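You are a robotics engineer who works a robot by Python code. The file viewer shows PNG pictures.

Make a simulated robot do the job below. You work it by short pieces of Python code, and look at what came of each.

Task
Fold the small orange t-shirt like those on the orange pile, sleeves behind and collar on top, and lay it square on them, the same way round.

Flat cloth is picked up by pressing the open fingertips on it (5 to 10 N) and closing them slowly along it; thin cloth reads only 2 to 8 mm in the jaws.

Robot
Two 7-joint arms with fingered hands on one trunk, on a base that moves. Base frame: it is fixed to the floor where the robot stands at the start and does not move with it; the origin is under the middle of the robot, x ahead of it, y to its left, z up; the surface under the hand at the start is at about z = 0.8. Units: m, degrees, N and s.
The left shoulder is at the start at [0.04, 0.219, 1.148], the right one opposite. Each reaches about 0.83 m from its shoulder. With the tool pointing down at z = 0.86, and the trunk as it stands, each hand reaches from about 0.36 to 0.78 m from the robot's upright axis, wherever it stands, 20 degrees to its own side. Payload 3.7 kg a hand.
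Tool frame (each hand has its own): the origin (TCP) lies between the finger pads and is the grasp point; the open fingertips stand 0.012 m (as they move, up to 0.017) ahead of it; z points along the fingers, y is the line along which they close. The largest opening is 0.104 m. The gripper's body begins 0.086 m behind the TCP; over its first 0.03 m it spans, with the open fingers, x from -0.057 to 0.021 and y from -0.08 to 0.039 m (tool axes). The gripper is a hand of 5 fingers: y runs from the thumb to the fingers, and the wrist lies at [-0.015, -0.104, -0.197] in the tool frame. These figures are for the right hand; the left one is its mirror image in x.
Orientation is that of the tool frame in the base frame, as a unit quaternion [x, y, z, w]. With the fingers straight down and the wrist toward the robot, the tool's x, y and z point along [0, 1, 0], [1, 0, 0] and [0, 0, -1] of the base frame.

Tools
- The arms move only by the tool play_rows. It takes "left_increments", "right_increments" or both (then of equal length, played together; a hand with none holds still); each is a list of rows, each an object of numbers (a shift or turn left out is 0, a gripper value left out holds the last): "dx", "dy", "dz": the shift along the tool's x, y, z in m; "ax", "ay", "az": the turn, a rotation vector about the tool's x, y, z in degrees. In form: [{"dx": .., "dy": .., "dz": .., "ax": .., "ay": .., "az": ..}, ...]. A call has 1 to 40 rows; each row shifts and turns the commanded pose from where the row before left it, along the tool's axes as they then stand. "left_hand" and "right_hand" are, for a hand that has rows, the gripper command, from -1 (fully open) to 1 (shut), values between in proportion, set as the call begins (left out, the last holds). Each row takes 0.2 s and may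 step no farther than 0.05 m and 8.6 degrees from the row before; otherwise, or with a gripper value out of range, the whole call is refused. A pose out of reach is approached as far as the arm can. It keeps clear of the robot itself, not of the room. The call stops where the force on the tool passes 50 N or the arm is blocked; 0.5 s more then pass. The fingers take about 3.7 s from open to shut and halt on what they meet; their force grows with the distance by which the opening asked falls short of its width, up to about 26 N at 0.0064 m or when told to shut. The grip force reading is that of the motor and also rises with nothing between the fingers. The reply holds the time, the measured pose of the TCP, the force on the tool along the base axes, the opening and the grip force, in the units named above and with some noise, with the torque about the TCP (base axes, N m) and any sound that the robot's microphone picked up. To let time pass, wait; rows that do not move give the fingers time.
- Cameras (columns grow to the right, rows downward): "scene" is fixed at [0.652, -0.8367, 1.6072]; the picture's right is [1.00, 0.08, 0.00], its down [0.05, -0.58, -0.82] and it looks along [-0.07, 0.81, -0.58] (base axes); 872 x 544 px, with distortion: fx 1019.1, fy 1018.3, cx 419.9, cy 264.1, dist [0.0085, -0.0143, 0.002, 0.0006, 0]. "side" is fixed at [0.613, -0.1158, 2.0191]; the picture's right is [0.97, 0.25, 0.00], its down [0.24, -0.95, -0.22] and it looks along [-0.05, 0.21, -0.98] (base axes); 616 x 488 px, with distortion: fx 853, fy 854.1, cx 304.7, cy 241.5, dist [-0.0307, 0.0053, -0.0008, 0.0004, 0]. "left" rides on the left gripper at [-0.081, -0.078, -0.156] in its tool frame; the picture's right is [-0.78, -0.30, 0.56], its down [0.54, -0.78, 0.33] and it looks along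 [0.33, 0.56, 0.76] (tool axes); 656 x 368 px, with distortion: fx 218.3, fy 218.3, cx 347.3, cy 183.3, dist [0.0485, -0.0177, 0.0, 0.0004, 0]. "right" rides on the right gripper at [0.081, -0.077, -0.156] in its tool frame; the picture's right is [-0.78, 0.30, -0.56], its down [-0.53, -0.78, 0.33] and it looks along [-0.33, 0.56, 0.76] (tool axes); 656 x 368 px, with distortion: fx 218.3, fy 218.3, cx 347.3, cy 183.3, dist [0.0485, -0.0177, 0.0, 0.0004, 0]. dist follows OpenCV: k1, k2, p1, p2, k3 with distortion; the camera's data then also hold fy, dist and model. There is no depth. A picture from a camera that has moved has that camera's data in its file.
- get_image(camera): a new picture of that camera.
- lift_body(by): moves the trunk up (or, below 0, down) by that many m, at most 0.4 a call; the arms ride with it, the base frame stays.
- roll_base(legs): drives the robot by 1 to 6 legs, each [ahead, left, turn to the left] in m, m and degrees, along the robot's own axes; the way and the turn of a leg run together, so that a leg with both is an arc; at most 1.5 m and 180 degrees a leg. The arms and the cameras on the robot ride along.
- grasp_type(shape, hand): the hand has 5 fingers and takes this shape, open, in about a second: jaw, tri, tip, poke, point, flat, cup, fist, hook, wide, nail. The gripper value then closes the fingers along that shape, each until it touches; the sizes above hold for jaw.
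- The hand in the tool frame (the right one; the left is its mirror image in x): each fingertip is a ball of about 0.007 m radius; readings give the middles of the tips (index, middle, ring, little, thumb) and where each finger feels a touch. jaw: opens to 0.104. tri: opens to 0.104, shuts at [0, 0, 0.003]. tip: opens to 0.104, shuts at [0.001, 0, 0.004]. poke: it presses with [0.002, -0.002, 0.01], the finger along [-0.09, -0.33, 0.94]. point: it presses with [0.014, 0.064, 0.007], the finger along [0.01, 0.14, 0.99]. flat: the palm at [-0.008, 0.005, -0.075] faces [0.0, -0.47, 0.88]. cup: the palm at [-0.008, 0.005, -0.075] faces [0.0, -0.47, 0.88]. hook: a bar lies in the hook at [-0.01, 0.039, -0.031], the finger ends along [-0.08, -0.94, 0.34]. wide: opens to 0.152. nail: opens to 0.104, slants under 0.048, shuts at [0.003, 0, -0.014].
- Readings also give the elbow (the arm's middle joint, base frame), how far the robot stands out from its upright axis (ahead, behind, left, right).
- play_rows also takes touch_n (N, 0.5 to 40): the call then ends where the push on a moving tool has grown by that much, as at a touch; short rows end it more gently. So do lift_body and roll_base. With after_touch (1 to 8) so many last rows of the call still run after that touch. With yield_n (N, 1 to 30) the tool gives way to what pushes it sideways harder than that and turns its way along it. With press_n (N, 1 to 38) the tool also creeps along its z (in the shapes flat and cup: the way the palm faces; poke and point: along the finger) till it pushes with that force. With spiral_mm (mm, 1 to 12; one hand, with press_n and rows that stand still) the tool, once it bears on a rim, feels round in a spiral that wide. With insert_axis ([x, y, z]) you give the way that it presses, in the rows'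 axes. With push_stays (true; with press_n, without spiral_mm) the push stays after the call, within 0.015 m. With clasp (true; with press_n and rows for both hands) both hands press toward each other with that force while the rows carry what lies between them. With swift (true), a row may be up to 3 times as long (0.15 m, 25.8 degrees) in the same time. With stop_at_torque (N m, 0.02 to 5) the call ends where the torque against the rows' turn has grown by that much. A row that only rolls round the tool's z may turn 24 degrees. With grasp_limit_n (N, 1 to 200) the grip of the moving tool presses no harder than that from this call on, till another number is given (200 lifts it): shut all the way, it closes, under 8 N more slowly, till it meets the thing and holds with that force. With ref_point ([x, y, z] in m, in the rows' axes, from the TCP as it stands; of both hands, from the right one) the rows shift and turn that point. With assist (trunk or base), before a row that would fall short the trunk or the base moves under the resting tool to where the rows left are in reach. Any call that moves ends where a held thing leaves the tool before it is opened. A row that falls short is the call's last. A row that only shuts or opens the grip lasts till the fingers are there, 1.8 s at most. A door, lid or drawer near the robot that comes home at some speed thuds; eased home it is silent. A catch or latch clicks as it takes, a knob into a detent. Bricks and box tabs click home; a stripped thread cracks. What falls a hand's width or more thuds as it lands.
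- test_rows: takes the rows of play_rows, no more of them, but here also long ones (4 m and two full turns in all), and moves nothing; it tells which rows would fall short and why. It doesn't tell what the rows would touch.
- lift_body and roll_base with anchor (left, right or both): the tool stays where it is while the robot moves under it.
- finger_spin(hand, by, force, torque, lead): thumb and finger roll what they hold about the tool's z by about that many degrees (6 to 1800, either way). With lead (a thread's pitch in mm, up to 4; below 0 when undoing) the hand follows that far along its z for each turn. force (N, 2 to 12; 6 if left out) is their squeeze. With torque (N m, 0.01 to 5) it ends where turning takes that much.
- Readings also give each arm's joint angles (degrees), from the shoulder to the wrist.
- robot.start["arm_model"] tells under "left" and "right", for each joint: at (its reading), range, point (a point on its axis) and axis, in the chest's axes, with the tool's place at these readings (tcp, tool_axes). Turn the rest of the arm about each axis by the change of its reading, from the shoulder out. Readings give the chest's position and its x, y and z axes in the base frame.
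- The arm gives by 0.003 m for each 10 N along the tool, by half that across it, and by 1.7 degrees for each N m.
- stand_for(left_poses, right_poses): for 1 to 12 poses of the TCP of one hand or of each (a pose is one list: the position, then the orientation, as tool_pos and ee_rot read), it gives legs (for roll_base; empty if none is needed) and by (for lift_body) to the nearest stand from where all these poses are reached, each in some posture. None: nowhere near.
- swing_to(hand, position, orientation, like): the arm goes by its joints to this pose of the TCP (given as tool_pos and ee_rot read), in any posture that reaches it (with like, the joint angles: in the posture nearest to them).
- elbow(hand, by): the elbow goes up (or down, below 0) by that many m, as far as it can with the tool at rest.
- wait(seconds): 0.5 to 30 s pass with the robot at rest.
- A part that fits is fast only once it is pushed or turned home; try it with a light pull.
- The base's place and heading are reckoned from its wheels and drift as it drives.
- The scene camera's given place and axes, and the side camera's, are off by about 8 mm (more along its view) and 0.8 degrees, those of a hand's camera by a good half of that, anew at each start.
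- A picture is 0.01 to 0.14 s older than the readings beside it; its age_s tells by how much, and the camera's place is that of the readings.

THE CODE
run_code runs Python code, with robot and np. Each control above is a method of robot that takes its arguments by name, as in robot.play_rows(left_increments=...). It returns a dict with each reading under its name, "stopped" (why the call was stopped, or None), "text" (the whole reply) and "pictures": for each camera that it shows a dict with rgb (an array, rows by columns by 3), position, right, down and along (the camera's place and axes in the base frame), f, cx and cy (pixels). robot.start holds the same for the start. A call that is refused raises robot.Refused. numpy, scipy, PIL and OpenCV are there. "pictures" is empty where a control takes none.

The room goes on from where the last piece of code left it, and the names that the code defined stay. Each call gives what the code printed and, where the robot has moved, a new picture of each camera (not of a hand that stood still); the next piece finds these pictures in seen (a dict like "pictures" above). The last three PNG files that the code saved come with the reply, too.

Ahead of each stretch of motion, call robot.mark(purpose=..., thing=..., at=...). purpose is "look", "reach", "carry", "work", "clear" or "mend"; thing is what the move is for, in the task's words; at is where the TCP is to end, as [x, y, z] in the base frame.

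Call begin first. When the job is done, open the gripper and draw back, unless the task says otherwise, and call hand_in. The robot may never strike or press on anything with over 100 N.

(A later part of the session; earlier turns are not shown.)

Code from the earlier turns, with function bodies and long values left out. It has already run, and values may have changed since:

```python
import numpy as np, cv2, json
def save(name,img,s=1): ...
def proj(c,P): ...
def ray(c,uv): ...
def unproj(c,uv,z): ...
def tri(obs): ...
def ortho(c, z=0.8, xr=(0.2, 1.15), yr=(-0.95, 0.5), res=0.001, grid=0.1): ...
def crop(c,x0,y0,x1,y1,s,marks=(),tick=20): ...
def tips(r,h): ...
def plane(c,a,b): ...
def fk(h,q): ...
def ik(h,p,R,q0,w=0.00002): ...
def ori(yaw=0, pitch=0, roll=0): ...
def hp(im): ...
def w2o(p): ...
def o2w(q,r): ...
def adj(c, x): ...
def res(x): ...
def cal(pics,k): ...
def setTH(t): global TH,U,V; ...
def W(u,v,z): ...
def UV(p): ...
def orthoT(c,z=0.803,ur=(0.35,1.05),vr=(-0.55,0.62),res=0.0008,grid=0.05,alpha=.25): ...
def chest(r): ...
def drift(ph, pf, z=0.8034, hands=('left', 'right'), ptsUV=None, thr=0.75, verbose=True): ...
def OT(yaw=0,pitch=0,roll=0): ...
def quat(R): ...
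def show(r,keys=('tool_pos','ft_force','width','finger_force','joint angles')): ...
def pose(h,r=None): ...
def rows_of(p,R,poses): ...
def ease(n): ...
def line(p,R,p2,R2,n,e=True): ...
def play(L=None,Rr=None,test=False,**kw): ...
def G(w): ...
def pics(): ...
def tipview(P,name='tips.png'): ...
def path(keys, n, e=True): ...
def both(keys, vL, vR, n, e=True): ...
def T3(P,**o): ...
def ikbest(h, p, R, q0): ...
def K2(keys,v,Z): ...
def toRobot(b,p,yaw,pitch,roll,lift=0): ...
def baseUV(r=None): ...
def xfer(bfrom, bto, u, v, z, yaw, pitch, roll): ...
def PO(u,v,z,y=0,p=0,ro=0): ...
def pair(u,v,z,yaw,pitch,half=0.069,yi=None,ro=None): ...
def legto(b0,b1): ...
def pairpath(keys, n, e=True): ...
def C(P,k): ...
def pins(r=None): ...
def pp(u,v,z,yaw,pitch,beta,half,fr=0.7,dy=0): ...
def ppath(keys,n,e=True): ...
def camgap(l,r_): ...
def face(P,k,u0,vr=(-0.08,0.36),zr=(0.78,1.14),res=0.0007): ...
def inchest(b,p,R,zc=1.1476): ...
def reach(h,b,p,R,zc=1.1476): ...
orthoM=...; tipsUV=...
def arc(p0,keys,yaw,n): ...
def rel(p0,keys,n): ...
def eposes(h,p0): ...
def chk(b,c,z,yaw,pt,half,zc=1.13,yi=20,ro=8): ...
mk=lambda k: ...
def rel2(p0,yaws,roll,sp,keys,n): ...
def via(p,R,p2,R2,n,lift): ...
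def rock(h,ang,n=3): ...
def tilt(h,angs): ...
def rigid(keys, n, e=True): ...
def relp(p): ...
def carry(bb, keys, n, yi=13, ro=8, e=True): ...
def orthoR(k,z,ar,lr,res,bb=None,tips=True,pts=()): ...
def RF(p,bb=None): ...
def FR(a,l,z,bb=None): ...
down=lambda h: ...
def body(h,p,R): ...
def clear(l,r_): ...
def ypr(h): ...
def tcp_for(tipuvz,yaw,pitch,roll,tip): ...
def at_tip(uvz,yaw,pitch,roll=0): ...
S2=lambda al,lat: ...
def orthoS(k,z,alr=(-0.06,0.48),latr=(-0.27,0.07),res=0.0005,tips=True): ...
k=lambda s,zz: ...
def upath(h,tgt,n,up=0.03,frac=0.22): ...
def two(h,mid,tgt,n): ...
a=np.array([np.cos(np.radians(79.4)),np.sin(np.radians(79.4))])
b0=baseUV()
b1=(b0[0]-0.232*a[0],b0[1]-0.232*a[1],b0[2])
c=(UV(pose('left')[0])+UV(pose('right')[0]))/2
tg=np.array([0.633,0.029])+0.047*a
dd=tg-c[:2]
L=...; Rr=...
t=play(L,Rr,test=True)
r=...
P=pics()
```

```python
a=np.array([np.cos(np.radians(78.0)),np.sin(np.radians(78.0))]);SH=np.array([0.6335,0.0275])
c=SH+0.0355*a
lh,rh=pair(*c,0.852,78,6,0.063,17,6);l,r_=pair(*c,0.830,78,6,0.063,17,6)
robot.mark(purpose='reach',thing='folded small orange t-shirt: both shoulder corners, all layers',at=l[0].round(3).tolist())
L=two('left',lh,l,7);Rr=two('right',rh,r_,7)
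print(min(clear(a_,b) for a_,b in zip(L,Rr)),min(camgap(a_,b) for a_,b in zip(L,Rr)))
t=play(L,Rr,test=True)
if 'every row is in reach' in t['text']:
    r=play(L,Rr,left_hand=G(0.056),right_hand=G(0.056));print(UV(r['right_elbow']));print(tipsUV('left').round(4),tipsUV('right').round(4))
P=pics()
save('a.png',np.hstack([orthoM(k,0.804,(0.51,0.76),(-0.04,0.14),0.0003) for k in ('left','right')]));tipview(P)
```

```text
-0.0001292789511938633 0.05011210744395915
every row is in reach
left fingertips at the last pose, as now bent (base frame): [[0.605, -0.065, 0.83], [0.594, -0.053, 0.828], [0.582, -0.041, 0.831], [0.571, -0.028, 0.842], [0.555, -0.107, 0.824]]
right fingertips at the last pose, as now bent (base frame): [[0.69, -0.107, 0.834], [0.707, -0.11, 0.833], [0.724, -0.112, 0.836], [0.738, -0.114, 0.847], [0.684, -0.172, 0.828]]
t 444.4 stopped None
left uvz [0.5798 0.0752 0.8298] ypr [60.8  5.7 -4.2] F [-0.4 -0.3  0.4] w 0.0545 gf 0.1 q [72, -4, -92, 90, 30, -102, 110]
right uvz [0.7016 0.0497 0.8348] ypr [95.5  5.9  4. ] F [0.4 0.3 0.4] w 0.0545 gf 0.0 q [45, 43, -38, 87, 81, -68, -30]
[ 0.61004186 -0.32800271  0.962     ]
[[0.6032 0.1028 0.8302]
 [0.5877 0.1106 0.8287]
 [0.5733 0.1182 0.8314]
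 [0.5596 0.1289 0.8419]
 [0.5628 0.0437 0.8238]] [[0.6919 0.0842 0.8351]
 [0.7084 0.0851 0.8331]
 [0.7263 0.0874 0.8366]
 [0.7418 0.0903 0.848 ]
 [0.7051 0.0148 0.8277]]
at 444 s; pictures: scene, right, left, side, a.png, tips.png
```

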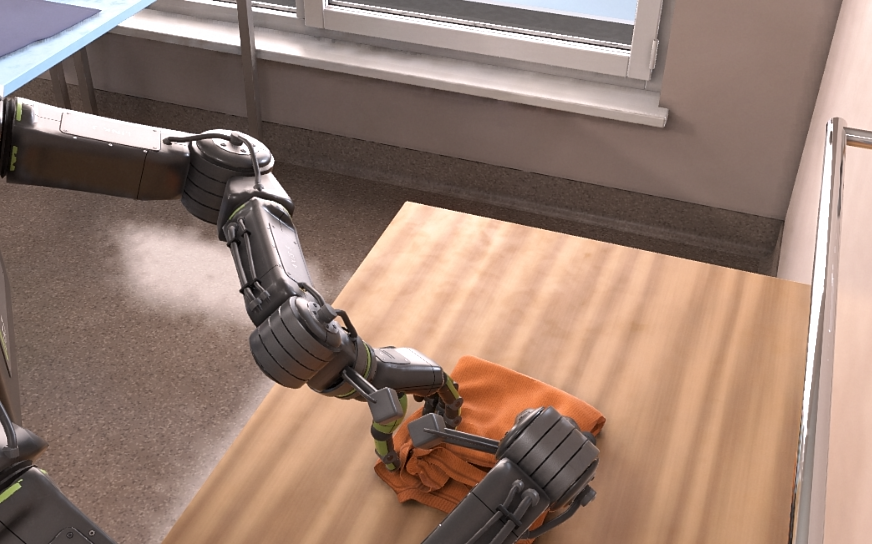

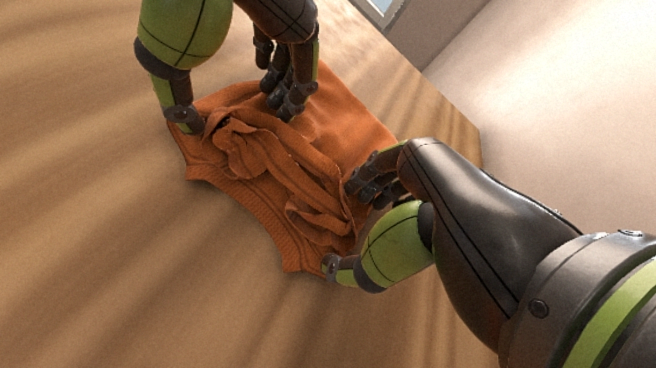

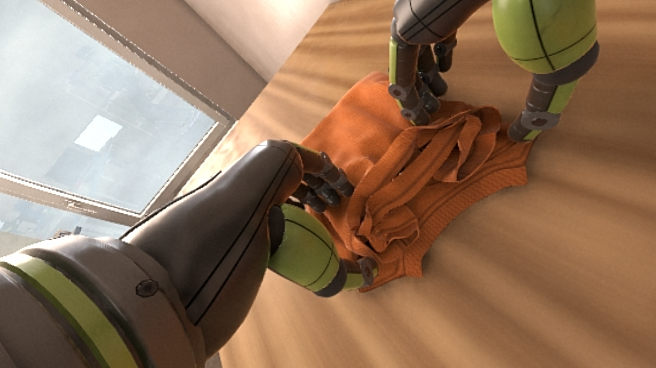

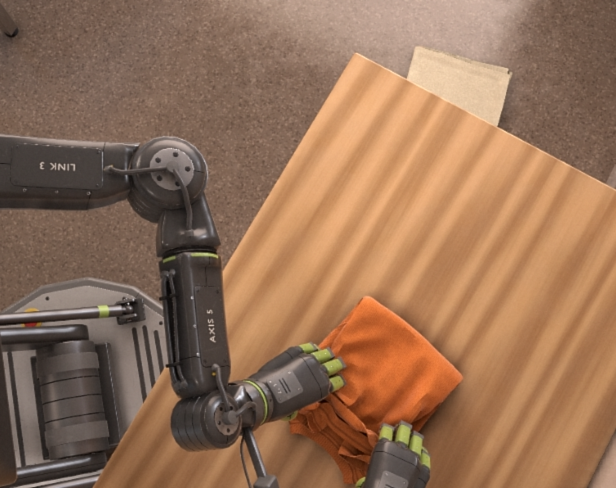

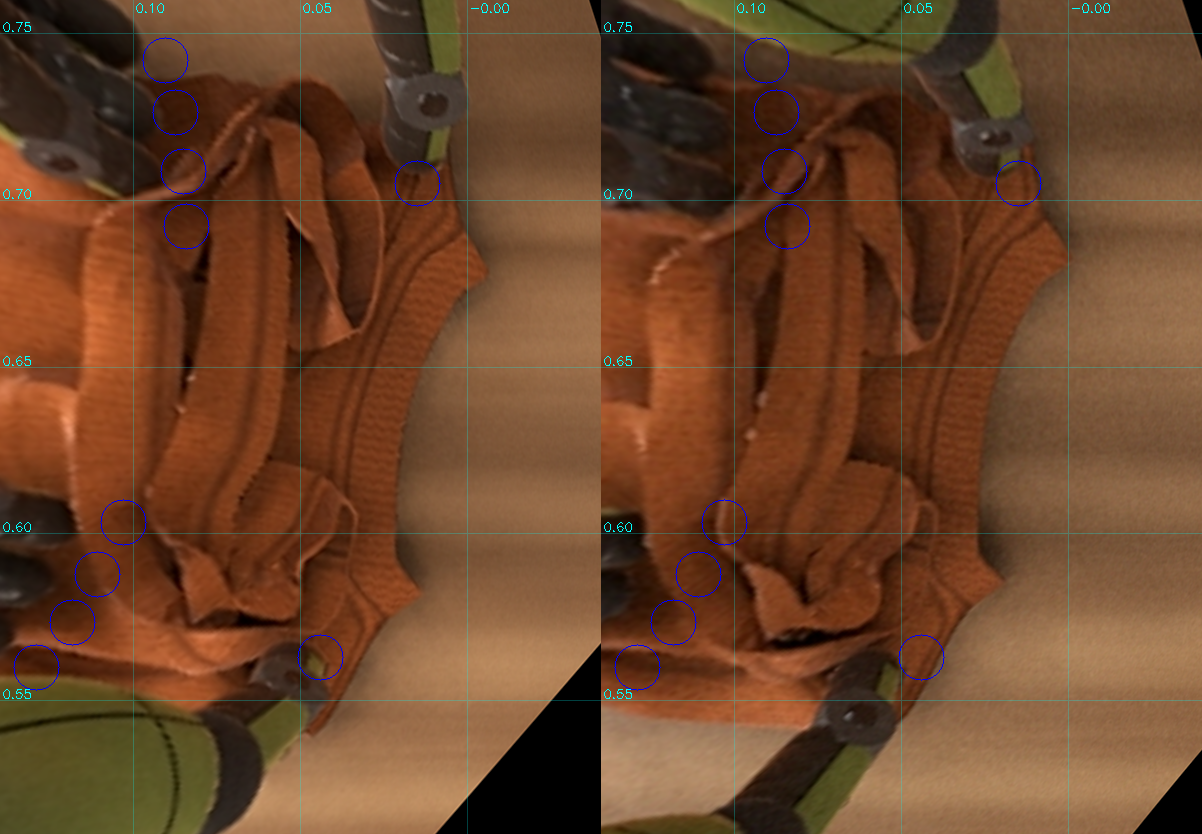

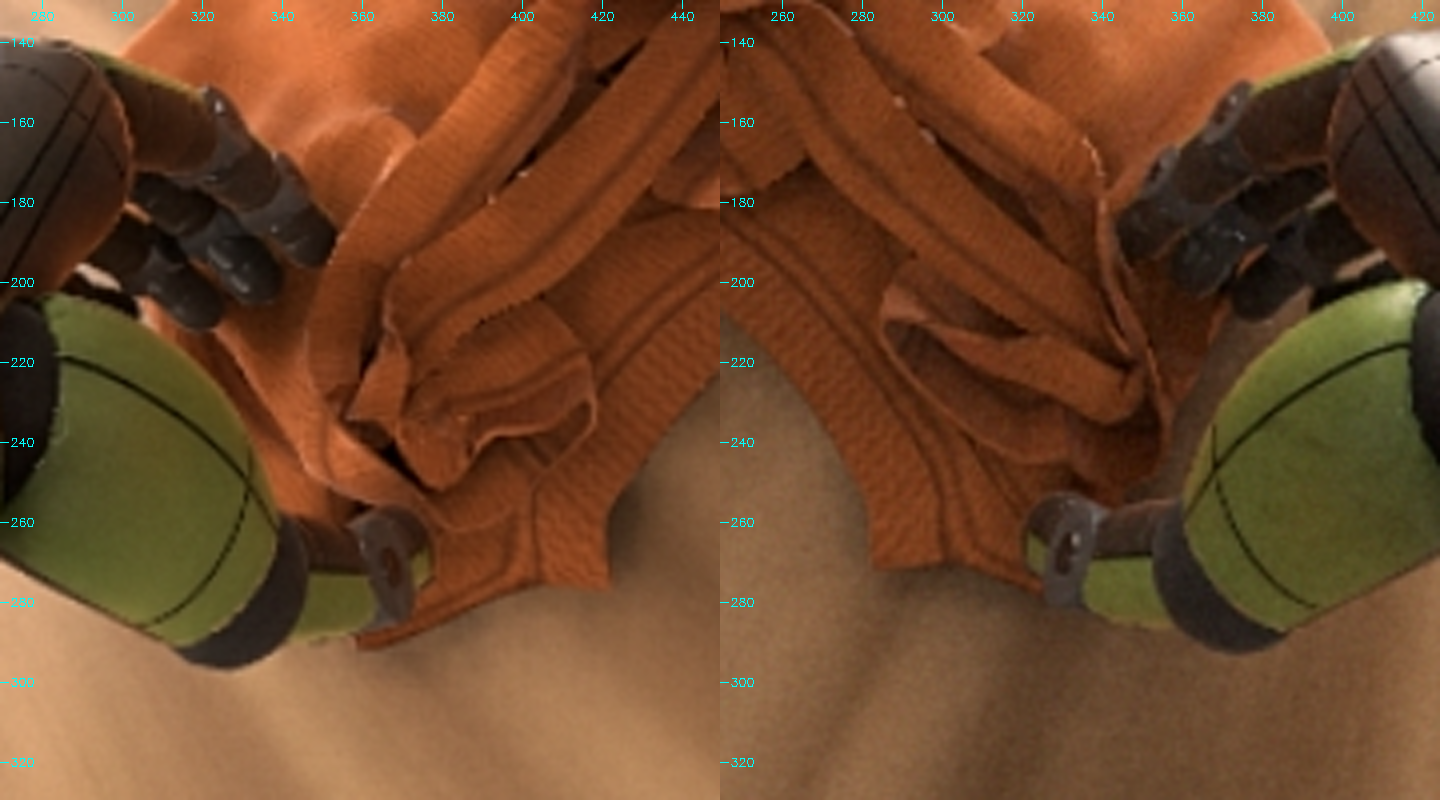

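```python
L,Rr=rigid([(0,0,0,0,0,0,0),(1,*(0.003*a),-0.010,0,1.5,0)],2)
r=play(L,Rr)
r=robot.play_rows(left_increments=[{}]*6,right_increments=[{}]*6,press_n=8,insert_axis=None) if False else robot.play_rows(left_increments=[{}]*6,right_increments=[{}]*6,press_n=8);show(r)
print(tipsUV('left').round(4),tipsUV('right').round(4));print([l for l in r['text'].split('\n') if 'touch' in l or 'moment' in l or 'feel' in l]);print(UV(r['right_elbow']))
P=pics();tipview(P)
save('a.png',np.hstack([orthoM(k,0.804,(0.51,0.76),(-0.04,0.14),0.0003) for k in ('left','right')]))
```

```text
t 445.3 stopped None
left uvz [0.5803 0.0778 0.8197] ypr [60.6  7.  -3.7] F [ 0.1 -0.7  1. ] w 0.0546 gf 0.0 q [71, -4, -93, 89, 29, -102, 111]
right uvz [0.7031 0.0522 0.8248] ypr [95.3  6.9  3.6] F [0.4 0.3 0.6] w 0.0545 gf 0.0 q [43, 42, -37, 86, 81, -66, -31]
t 447.0 stopped None
left uvz [0.581  0.0782 0.8156] ypr [60.6  7.  -3.8] F [-1.1 -1.6  8.4] w 0.0562 gf 0.1 q [70, -4, -93, 88, 28, -101, 110]
right uvz [0.7025 0.0537 0.8195] ypr [95.3  7.   3.4] F [ 0.8 -1.   8.8] w 0.0568 gf 0.1 q [43, 42, -38, 86, 80, -65, -32]
[[0.6028 0.1066 0.8155]
 [0.589  0.1136 0.8154]
 [0.5747 0.1212 0.8182]
 [0.561  0.1317 0.8289]
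 [0.5639 0.047  0.8088]] [[0.693  0.0882 0.8204]
 [0.7095 0.0891 0.8186]
 [0.7276 0.0917 0.8218]
 [0.7427 0.0938 0.8338]
 [0.7058 0.0189 0.8117]]
['left_moment: [-0.03, 0.03, -0.04]', 'right_moment: [-0.27, 0.11, 0.05]']
[ 0.6051929  -0.32623422  0.9539    ]
at 447 s; pictures: scene, right, left, side, tips.png, a.png
```

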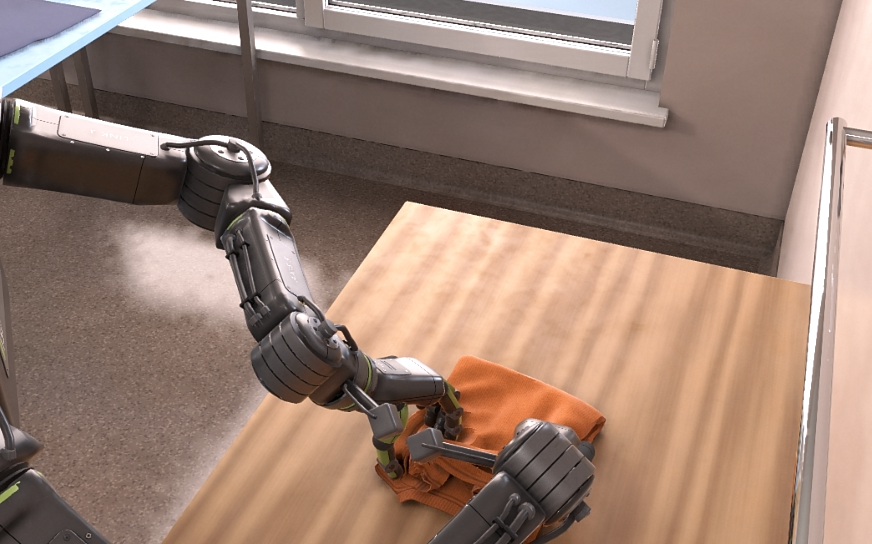

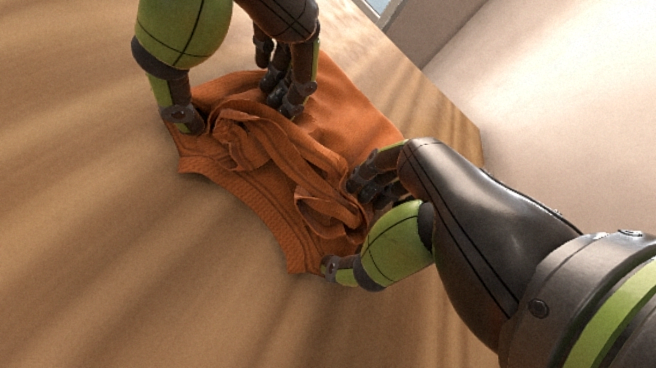

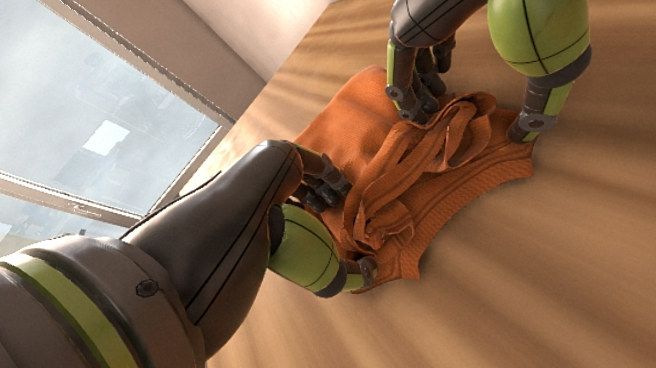

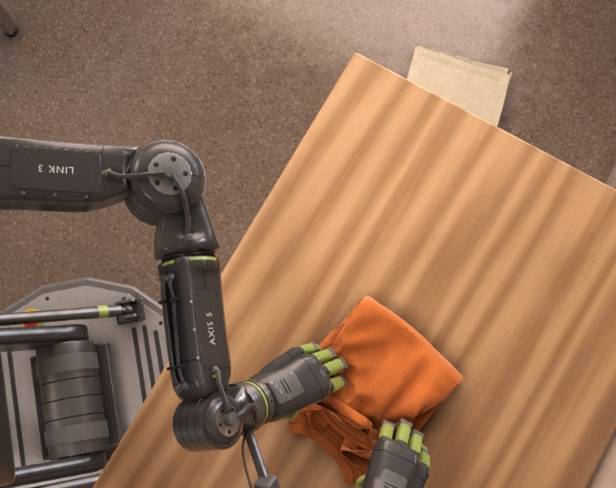

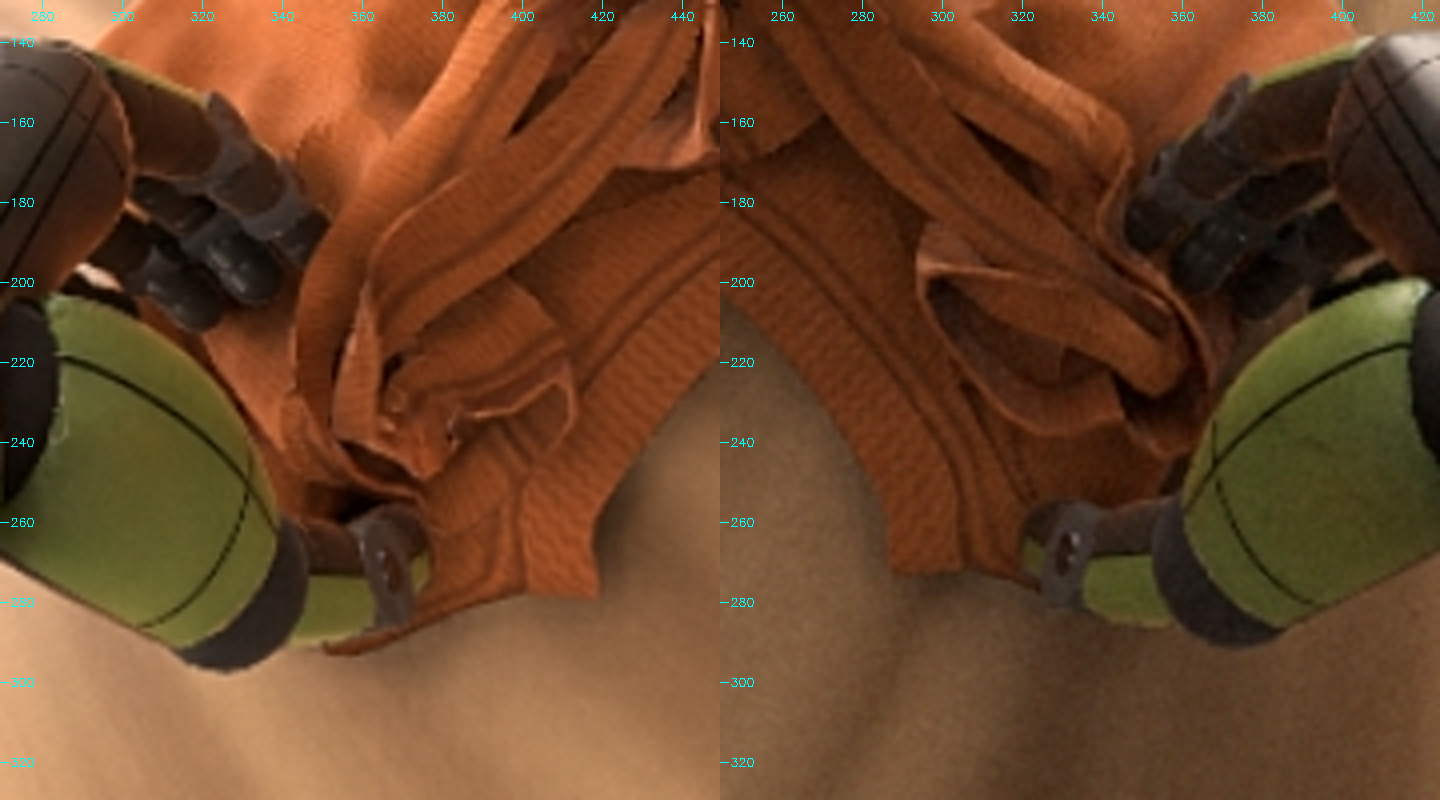

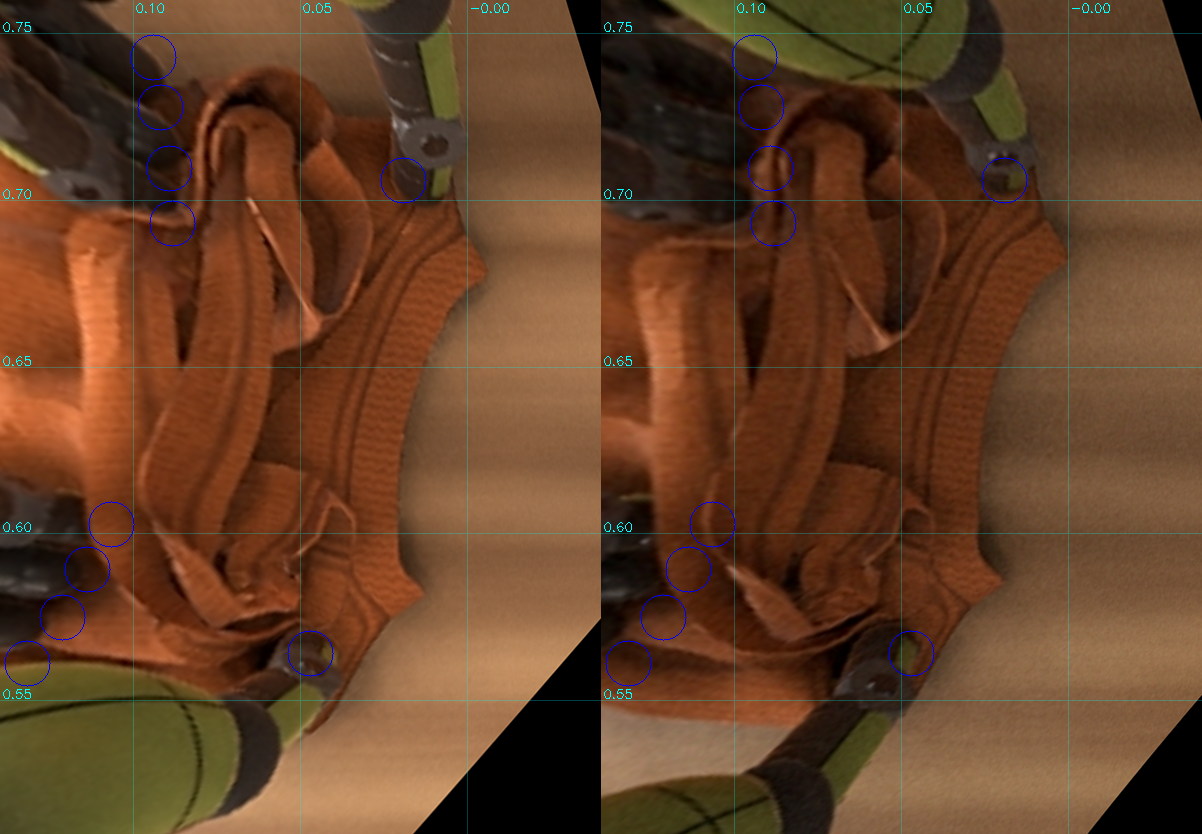

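```python
pl,Rl=pose('left');pr,Rr_=pose('right');y,pt,ro=ypr('right')
r=robot.play_rows(right_increments=rows_of(pr,Rr_,[(pr+[0,0,-0.0005],OT(y,pt-1.0,ro)),(pr+[0,0,-0.001],OT(y,pt-2.2,ro))])+[{}]*3,press_n=8);show(r)
print(tipsUV('right').round(4));print([l for l in r['text'].split('\n') if 'touch' in l or 'moment' in l or 'feel' in l])
```

```text
t 448.4 stopped None
left uvz [0.5808 0.0785 0.8153] ypr [60.5  6.9 -3.7] F [-1.1 -1.2  7.3] w 0.0559 gf 0.1 q [70, -4, -93, 88, 28, -101, 110]
right uvz [0.7027 0.0536 0.8181] ypr [95.4  5.2  3.2] F [-0.3 -0.7  7.9] w 0.0562 gf 0.0 q [44, 42, -38, 85, 79, -66, -31]
[[0.6932 0.0882 0.818 ]
 [0.7097 0.089  0.8162]
 [0.7278 0.0918 0.8194]
 [0.7428 0.0942 0.8315]
 [0.7061 0.0187 0.8114]]
['left_moment: [0.04, 0.04, -0.04]', 'right_moment: [0.0, 0.05, 0.1]']
at 448 s; pictures: scene, side
```

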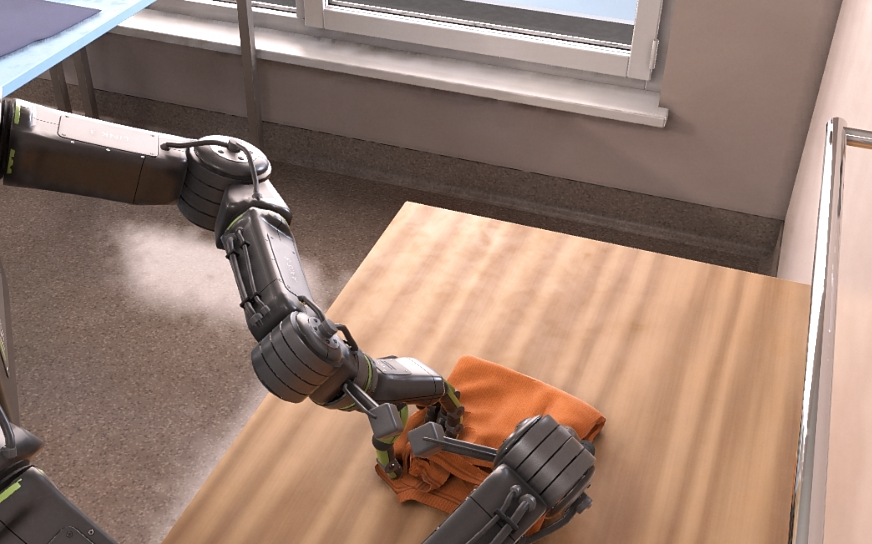

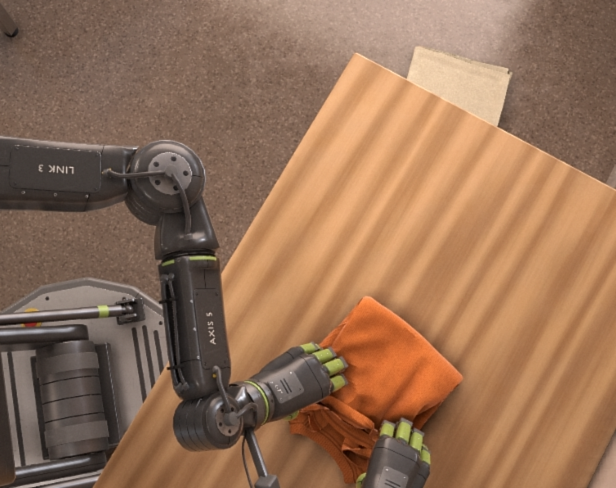

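```python
def pitchrows(h,dps):
    p,R=pose(h);y,pt,ro=ypr(h);return rows_of(p,R,[(p,OT(y,pt+d_,ro)) for d_ in dps])
r=robot.play_rows(left_increments=pitchrows('left',[0.8,1.7,2.7,3.8,4.2]),right_increments=pitchrows('right',[0.7,1.5,2.4,3.3,3.6]),press_n=8,left_hand=G(0.028),right_hand=G(0.028));show(r)
print([l for l in r['text'].split('\n') if 'touch' in l or 'moment' in l or 'feel' in l]);print(tipsUV('left').round(4),tipsUV('right').round(4))
P=pics();tipview(P)
```

```text
t 449.9 stopped None
left uvz [0.5815 0.0801 0.8137] ypr [60.8 11.7 -4. ] F [0.7 0.9 8.9] w 0.0198 gf 3.0 q [70, -5, -96, 89, 24, -103, 113]
right uvz [0.702  0.0553 0.8177] ypr [95.4  9.3  3.4] F [-0.7  2.6  8.1] w 0.0211 gf 3.3 q [41, 42, -36, 86, 82, -63, -34]
['left_moment: [0.07, -0.1, -0.02]', 'right_moment: [0.06, 0.02, 0.05]']
[[0.5946 0.0909 0.813 ]
 [0.5807 0.1014 0.813 ]
 [0.5641 0.1044 0.8149]
 [0.5494 0.1126 0.825 ]
 [0.5771 0.0716 0.8103]] [[0.6947 0.0723 0.8174]
 [0.712  0.0729 0.8161]
 [0.7285 0.0719 0.8173]
 [0.744  0.0719 0.8289]
 [0.7    0.0458 0.8149]]
at 450 s; pictures: scene, right, left, side, tips.png
```

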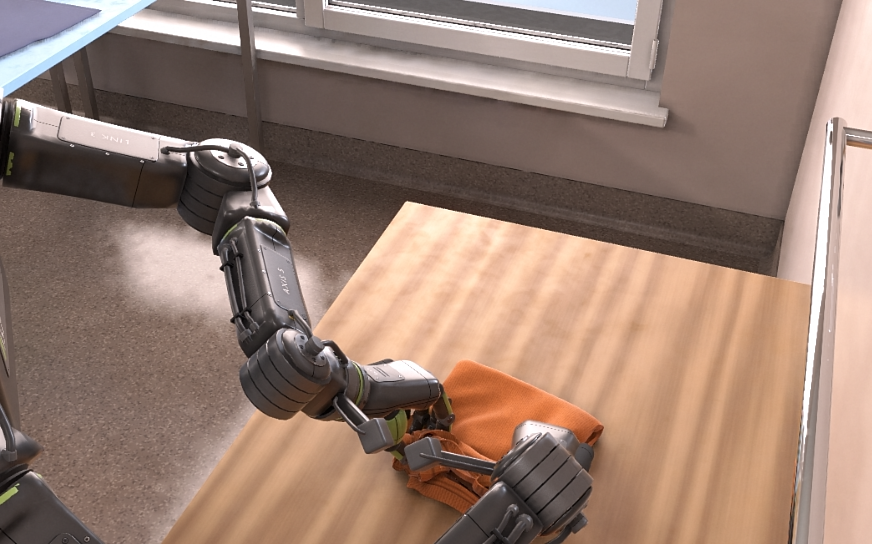

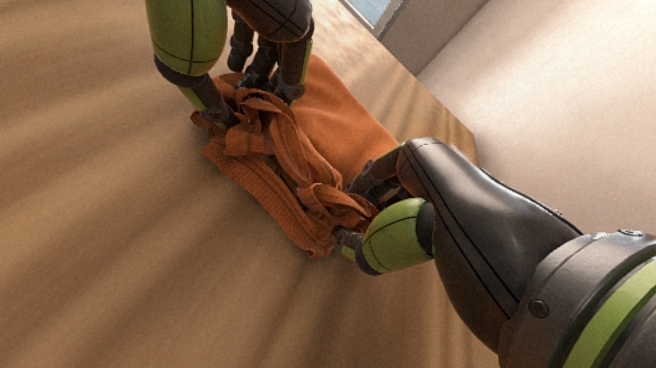

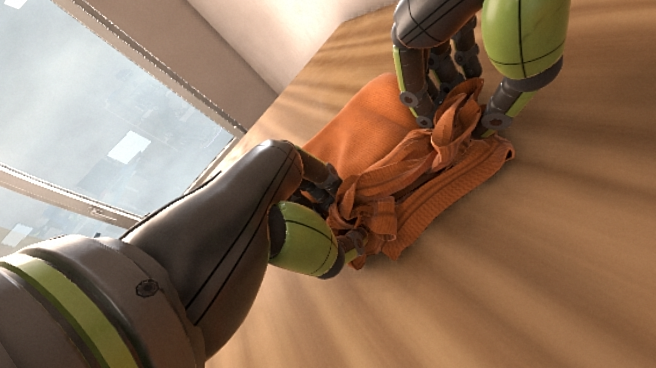

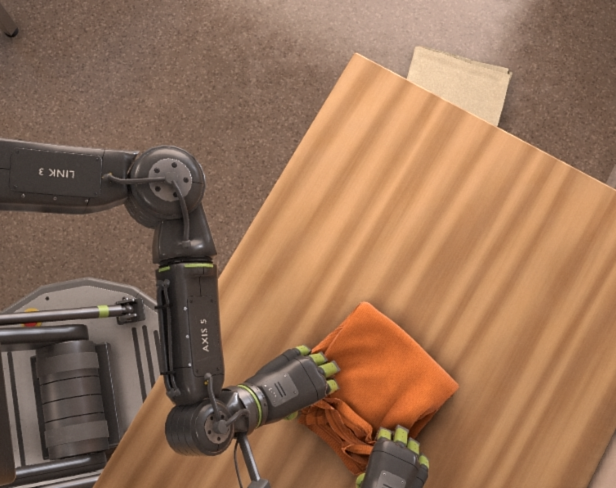

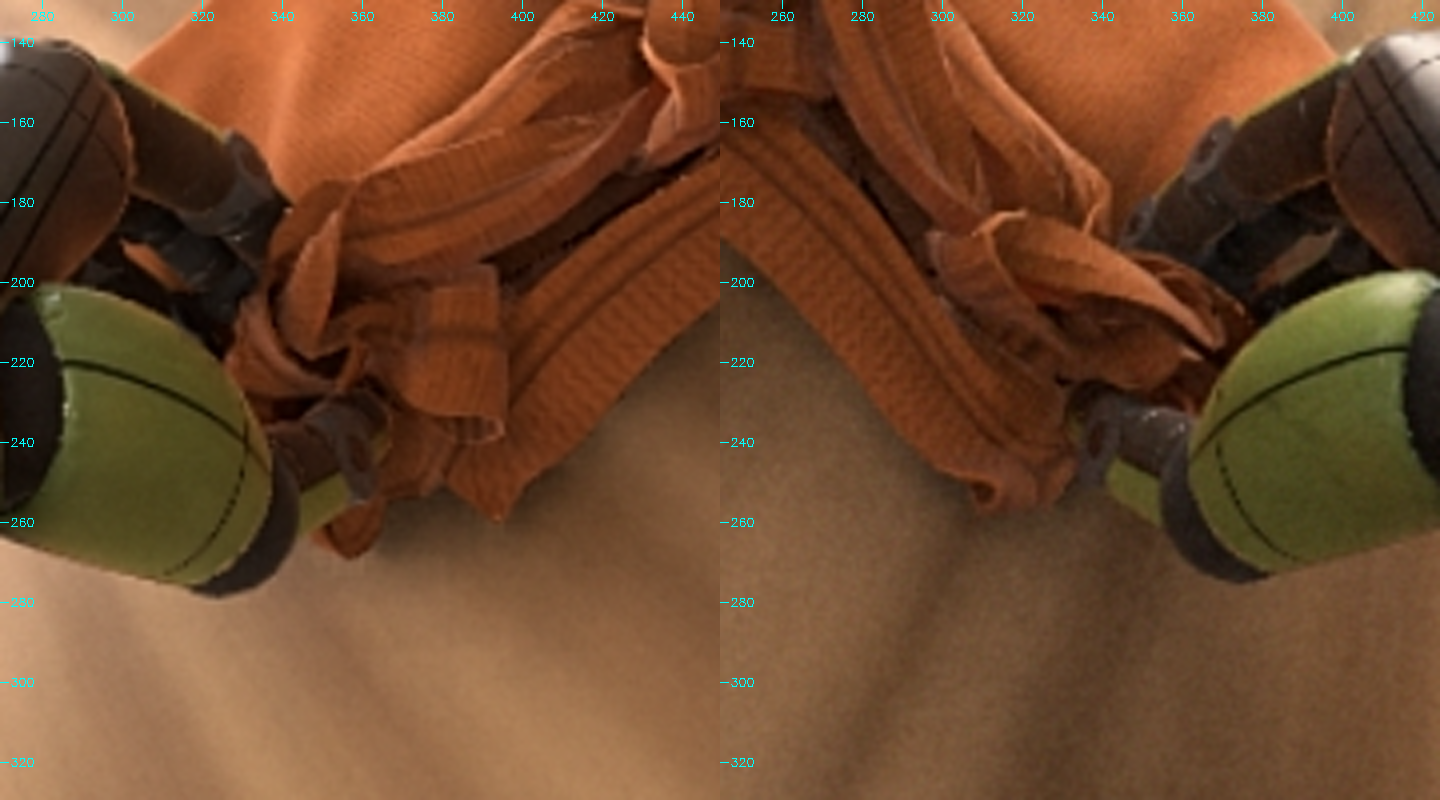

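```python
r=robot.play_rows(left_increments=pitchrows('left',[1.5,3,4,4,4,4,4]),right_increments=pitchrows('right',[2,4,6,6,6,6,6]),press_n=8,left_hand=1,right_hand=1);show(r)
print([l for l in r['text'].split('\n') if 'touch' in l or 'moment' in l or 'feel' in l]);print(tipsUV('left').round(4),tipsUV('right').round(4),UV(r['right_elbow']))
P=pics();tipview(P)
save('a.png',np.hstack([crop(P['left'],430,70,560,200,6),crop(P['right'],170,60,300,190,6)]))
```

```text
t 452.1 stopped None
left uvz [0.5823 0.079  0.8141] ypr [60.9 15.5 -3.9] F [1.4 0.1 8.7] w 0.0089 gf 25.8 q [70, -6, -98, 89, 21, -104, 114]
right uvz [0.7024 0.0549 0.8171] ypr [95.3 15.3  3.5] F [-1.3  2.4  9.7] w 0.0118 gf 25.6 q [37, 43, -33, 86, 86, -58, -39]
['left_moment: [0.1, -0.09, -0.14]', 'right_moment: [0.07, -0.01, 0.06]']
[[0.5912 0.0909 0.8143]
 [0.5785 0.096  0.8145]
 [0.5617 0.0995 0.8131]
 [0.547  0.1046 0.8251]
 [0.5798 0.075  0.8129]] [[0.6931 0.0692 0.8176]
 [0.7123 0.0699 0.8168]
 [0.7281 0.0663 0.8167]
 [0.7446 0.0648 0.8287]
 [0.7006 0.0494 0.8155]] [ 0.59348942 -0.3439045   0.9412    ]
at 452 s; pictures: scene, right, left, side, tips.png, a.png
```

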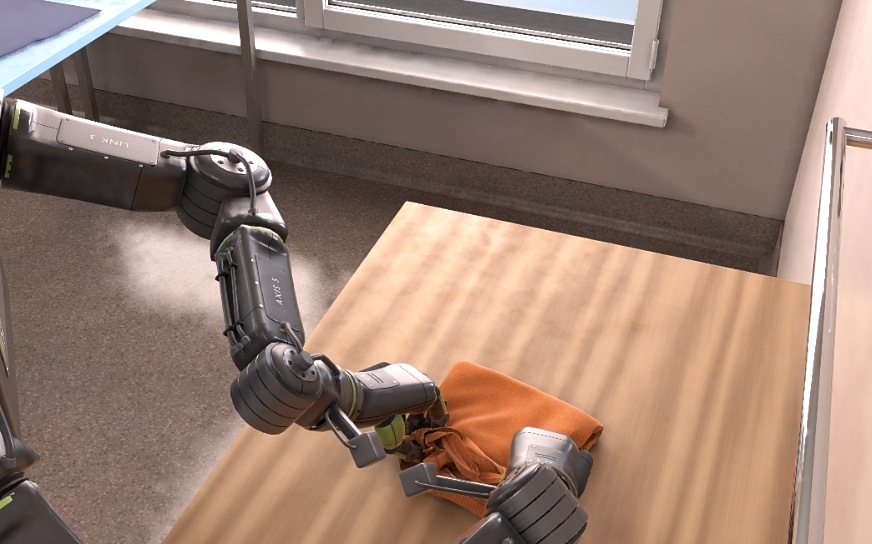

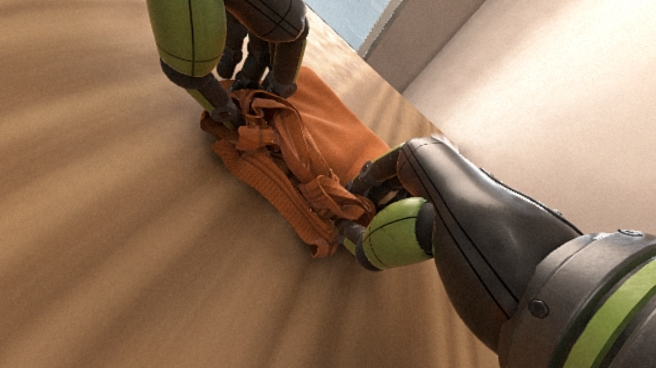

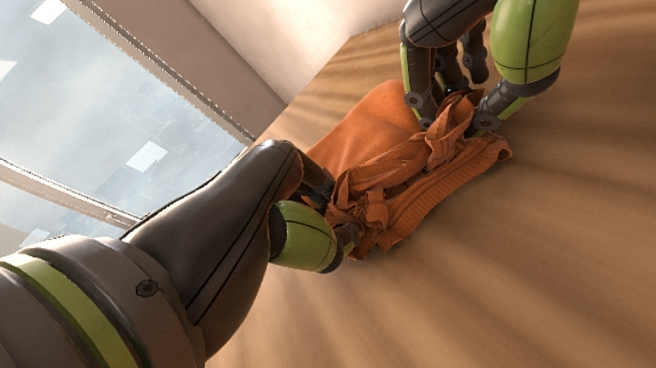

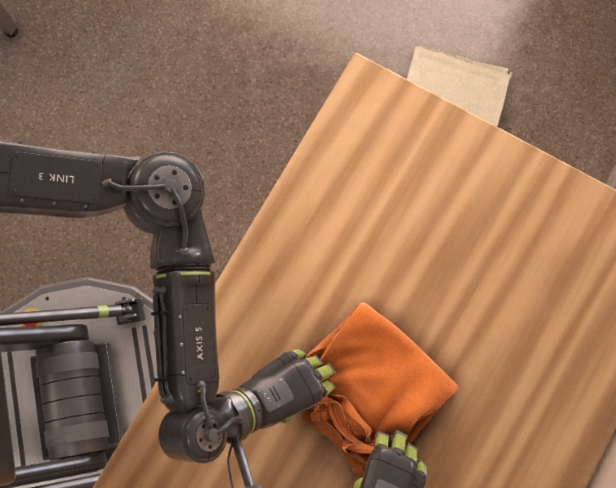

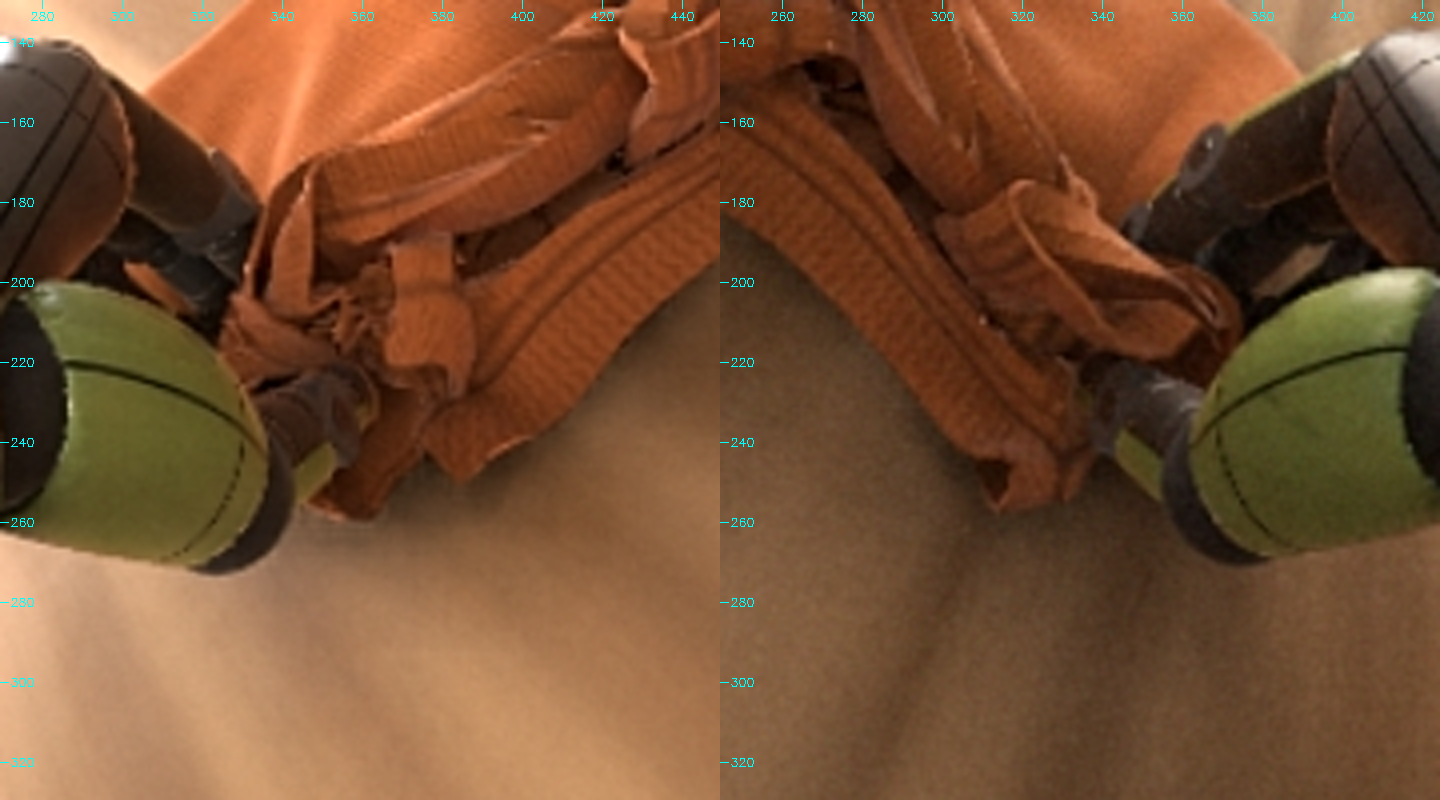

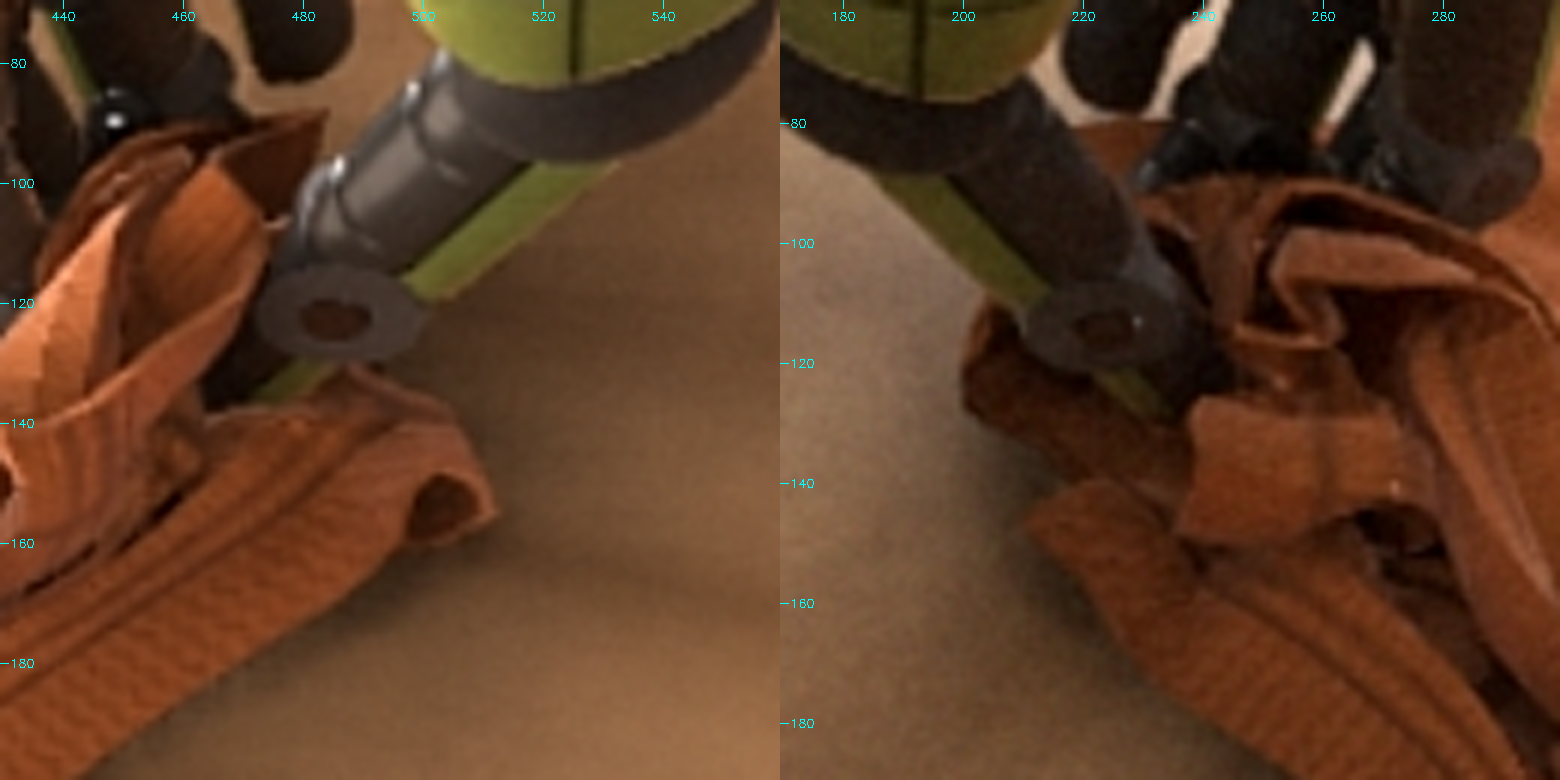

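```python
robot.mark(purpose='carry',thing='folded small orange t-shirt: to the orange pile',at=W(0.80,-0.135,0.87).round(3).tolist())
L,Rr=rigid([(0,0,0,0,0,0,0),(1,*(0.004*a),0.045,0,0,0)],6)
t=play(L,Rr,test=True)
if 'every row is in reach' in t['text']:
    r=play(L,Rr)
P=pics();tipview(P)
save('a.png',np.hstack([crop(P['left'],430,70,560,200,6),crop(P['right'],170,60,300,190,6)]))
```

```text
every row is in reach
left fingertips at the last pose, as now bent (base frame): [[0.595, -0.066, 0.854], [0.584, -0.059, 0.854], [0.569, -0.051, 0.854], [0.556, -0.041, 0.865], [0.581, -0.079, 0.853]]
right fingertips at the last pose, as now bent (base frame): [[0.689, -0.115, 0.856], [0.706, -0.12, 0.856], [0.721, -0.127, 0.856], [0.737, -0.133, 0.867], [0.69, -0.136, 0.855]]
t 454.0 stopped None
left uvz [0.5823 0.0827 0.8548] ypr [60.8 15.  -3.7] F [ 0.2 -0.4 -0.5] w 0.005 gf 26.1 q [71, -5, -91, 92, 21, -109, 108]
right uvz [0.7026 0.0579 0.8562] ypr [95.3 14.6  3.6] F [0.4 0.4 0. ] w 0.0065 gf 25.7 q [41, 44, -33, 89, 85, -62, -34]
at 454 s; pictures: scene, right, left, side, tips.png, a.png
```

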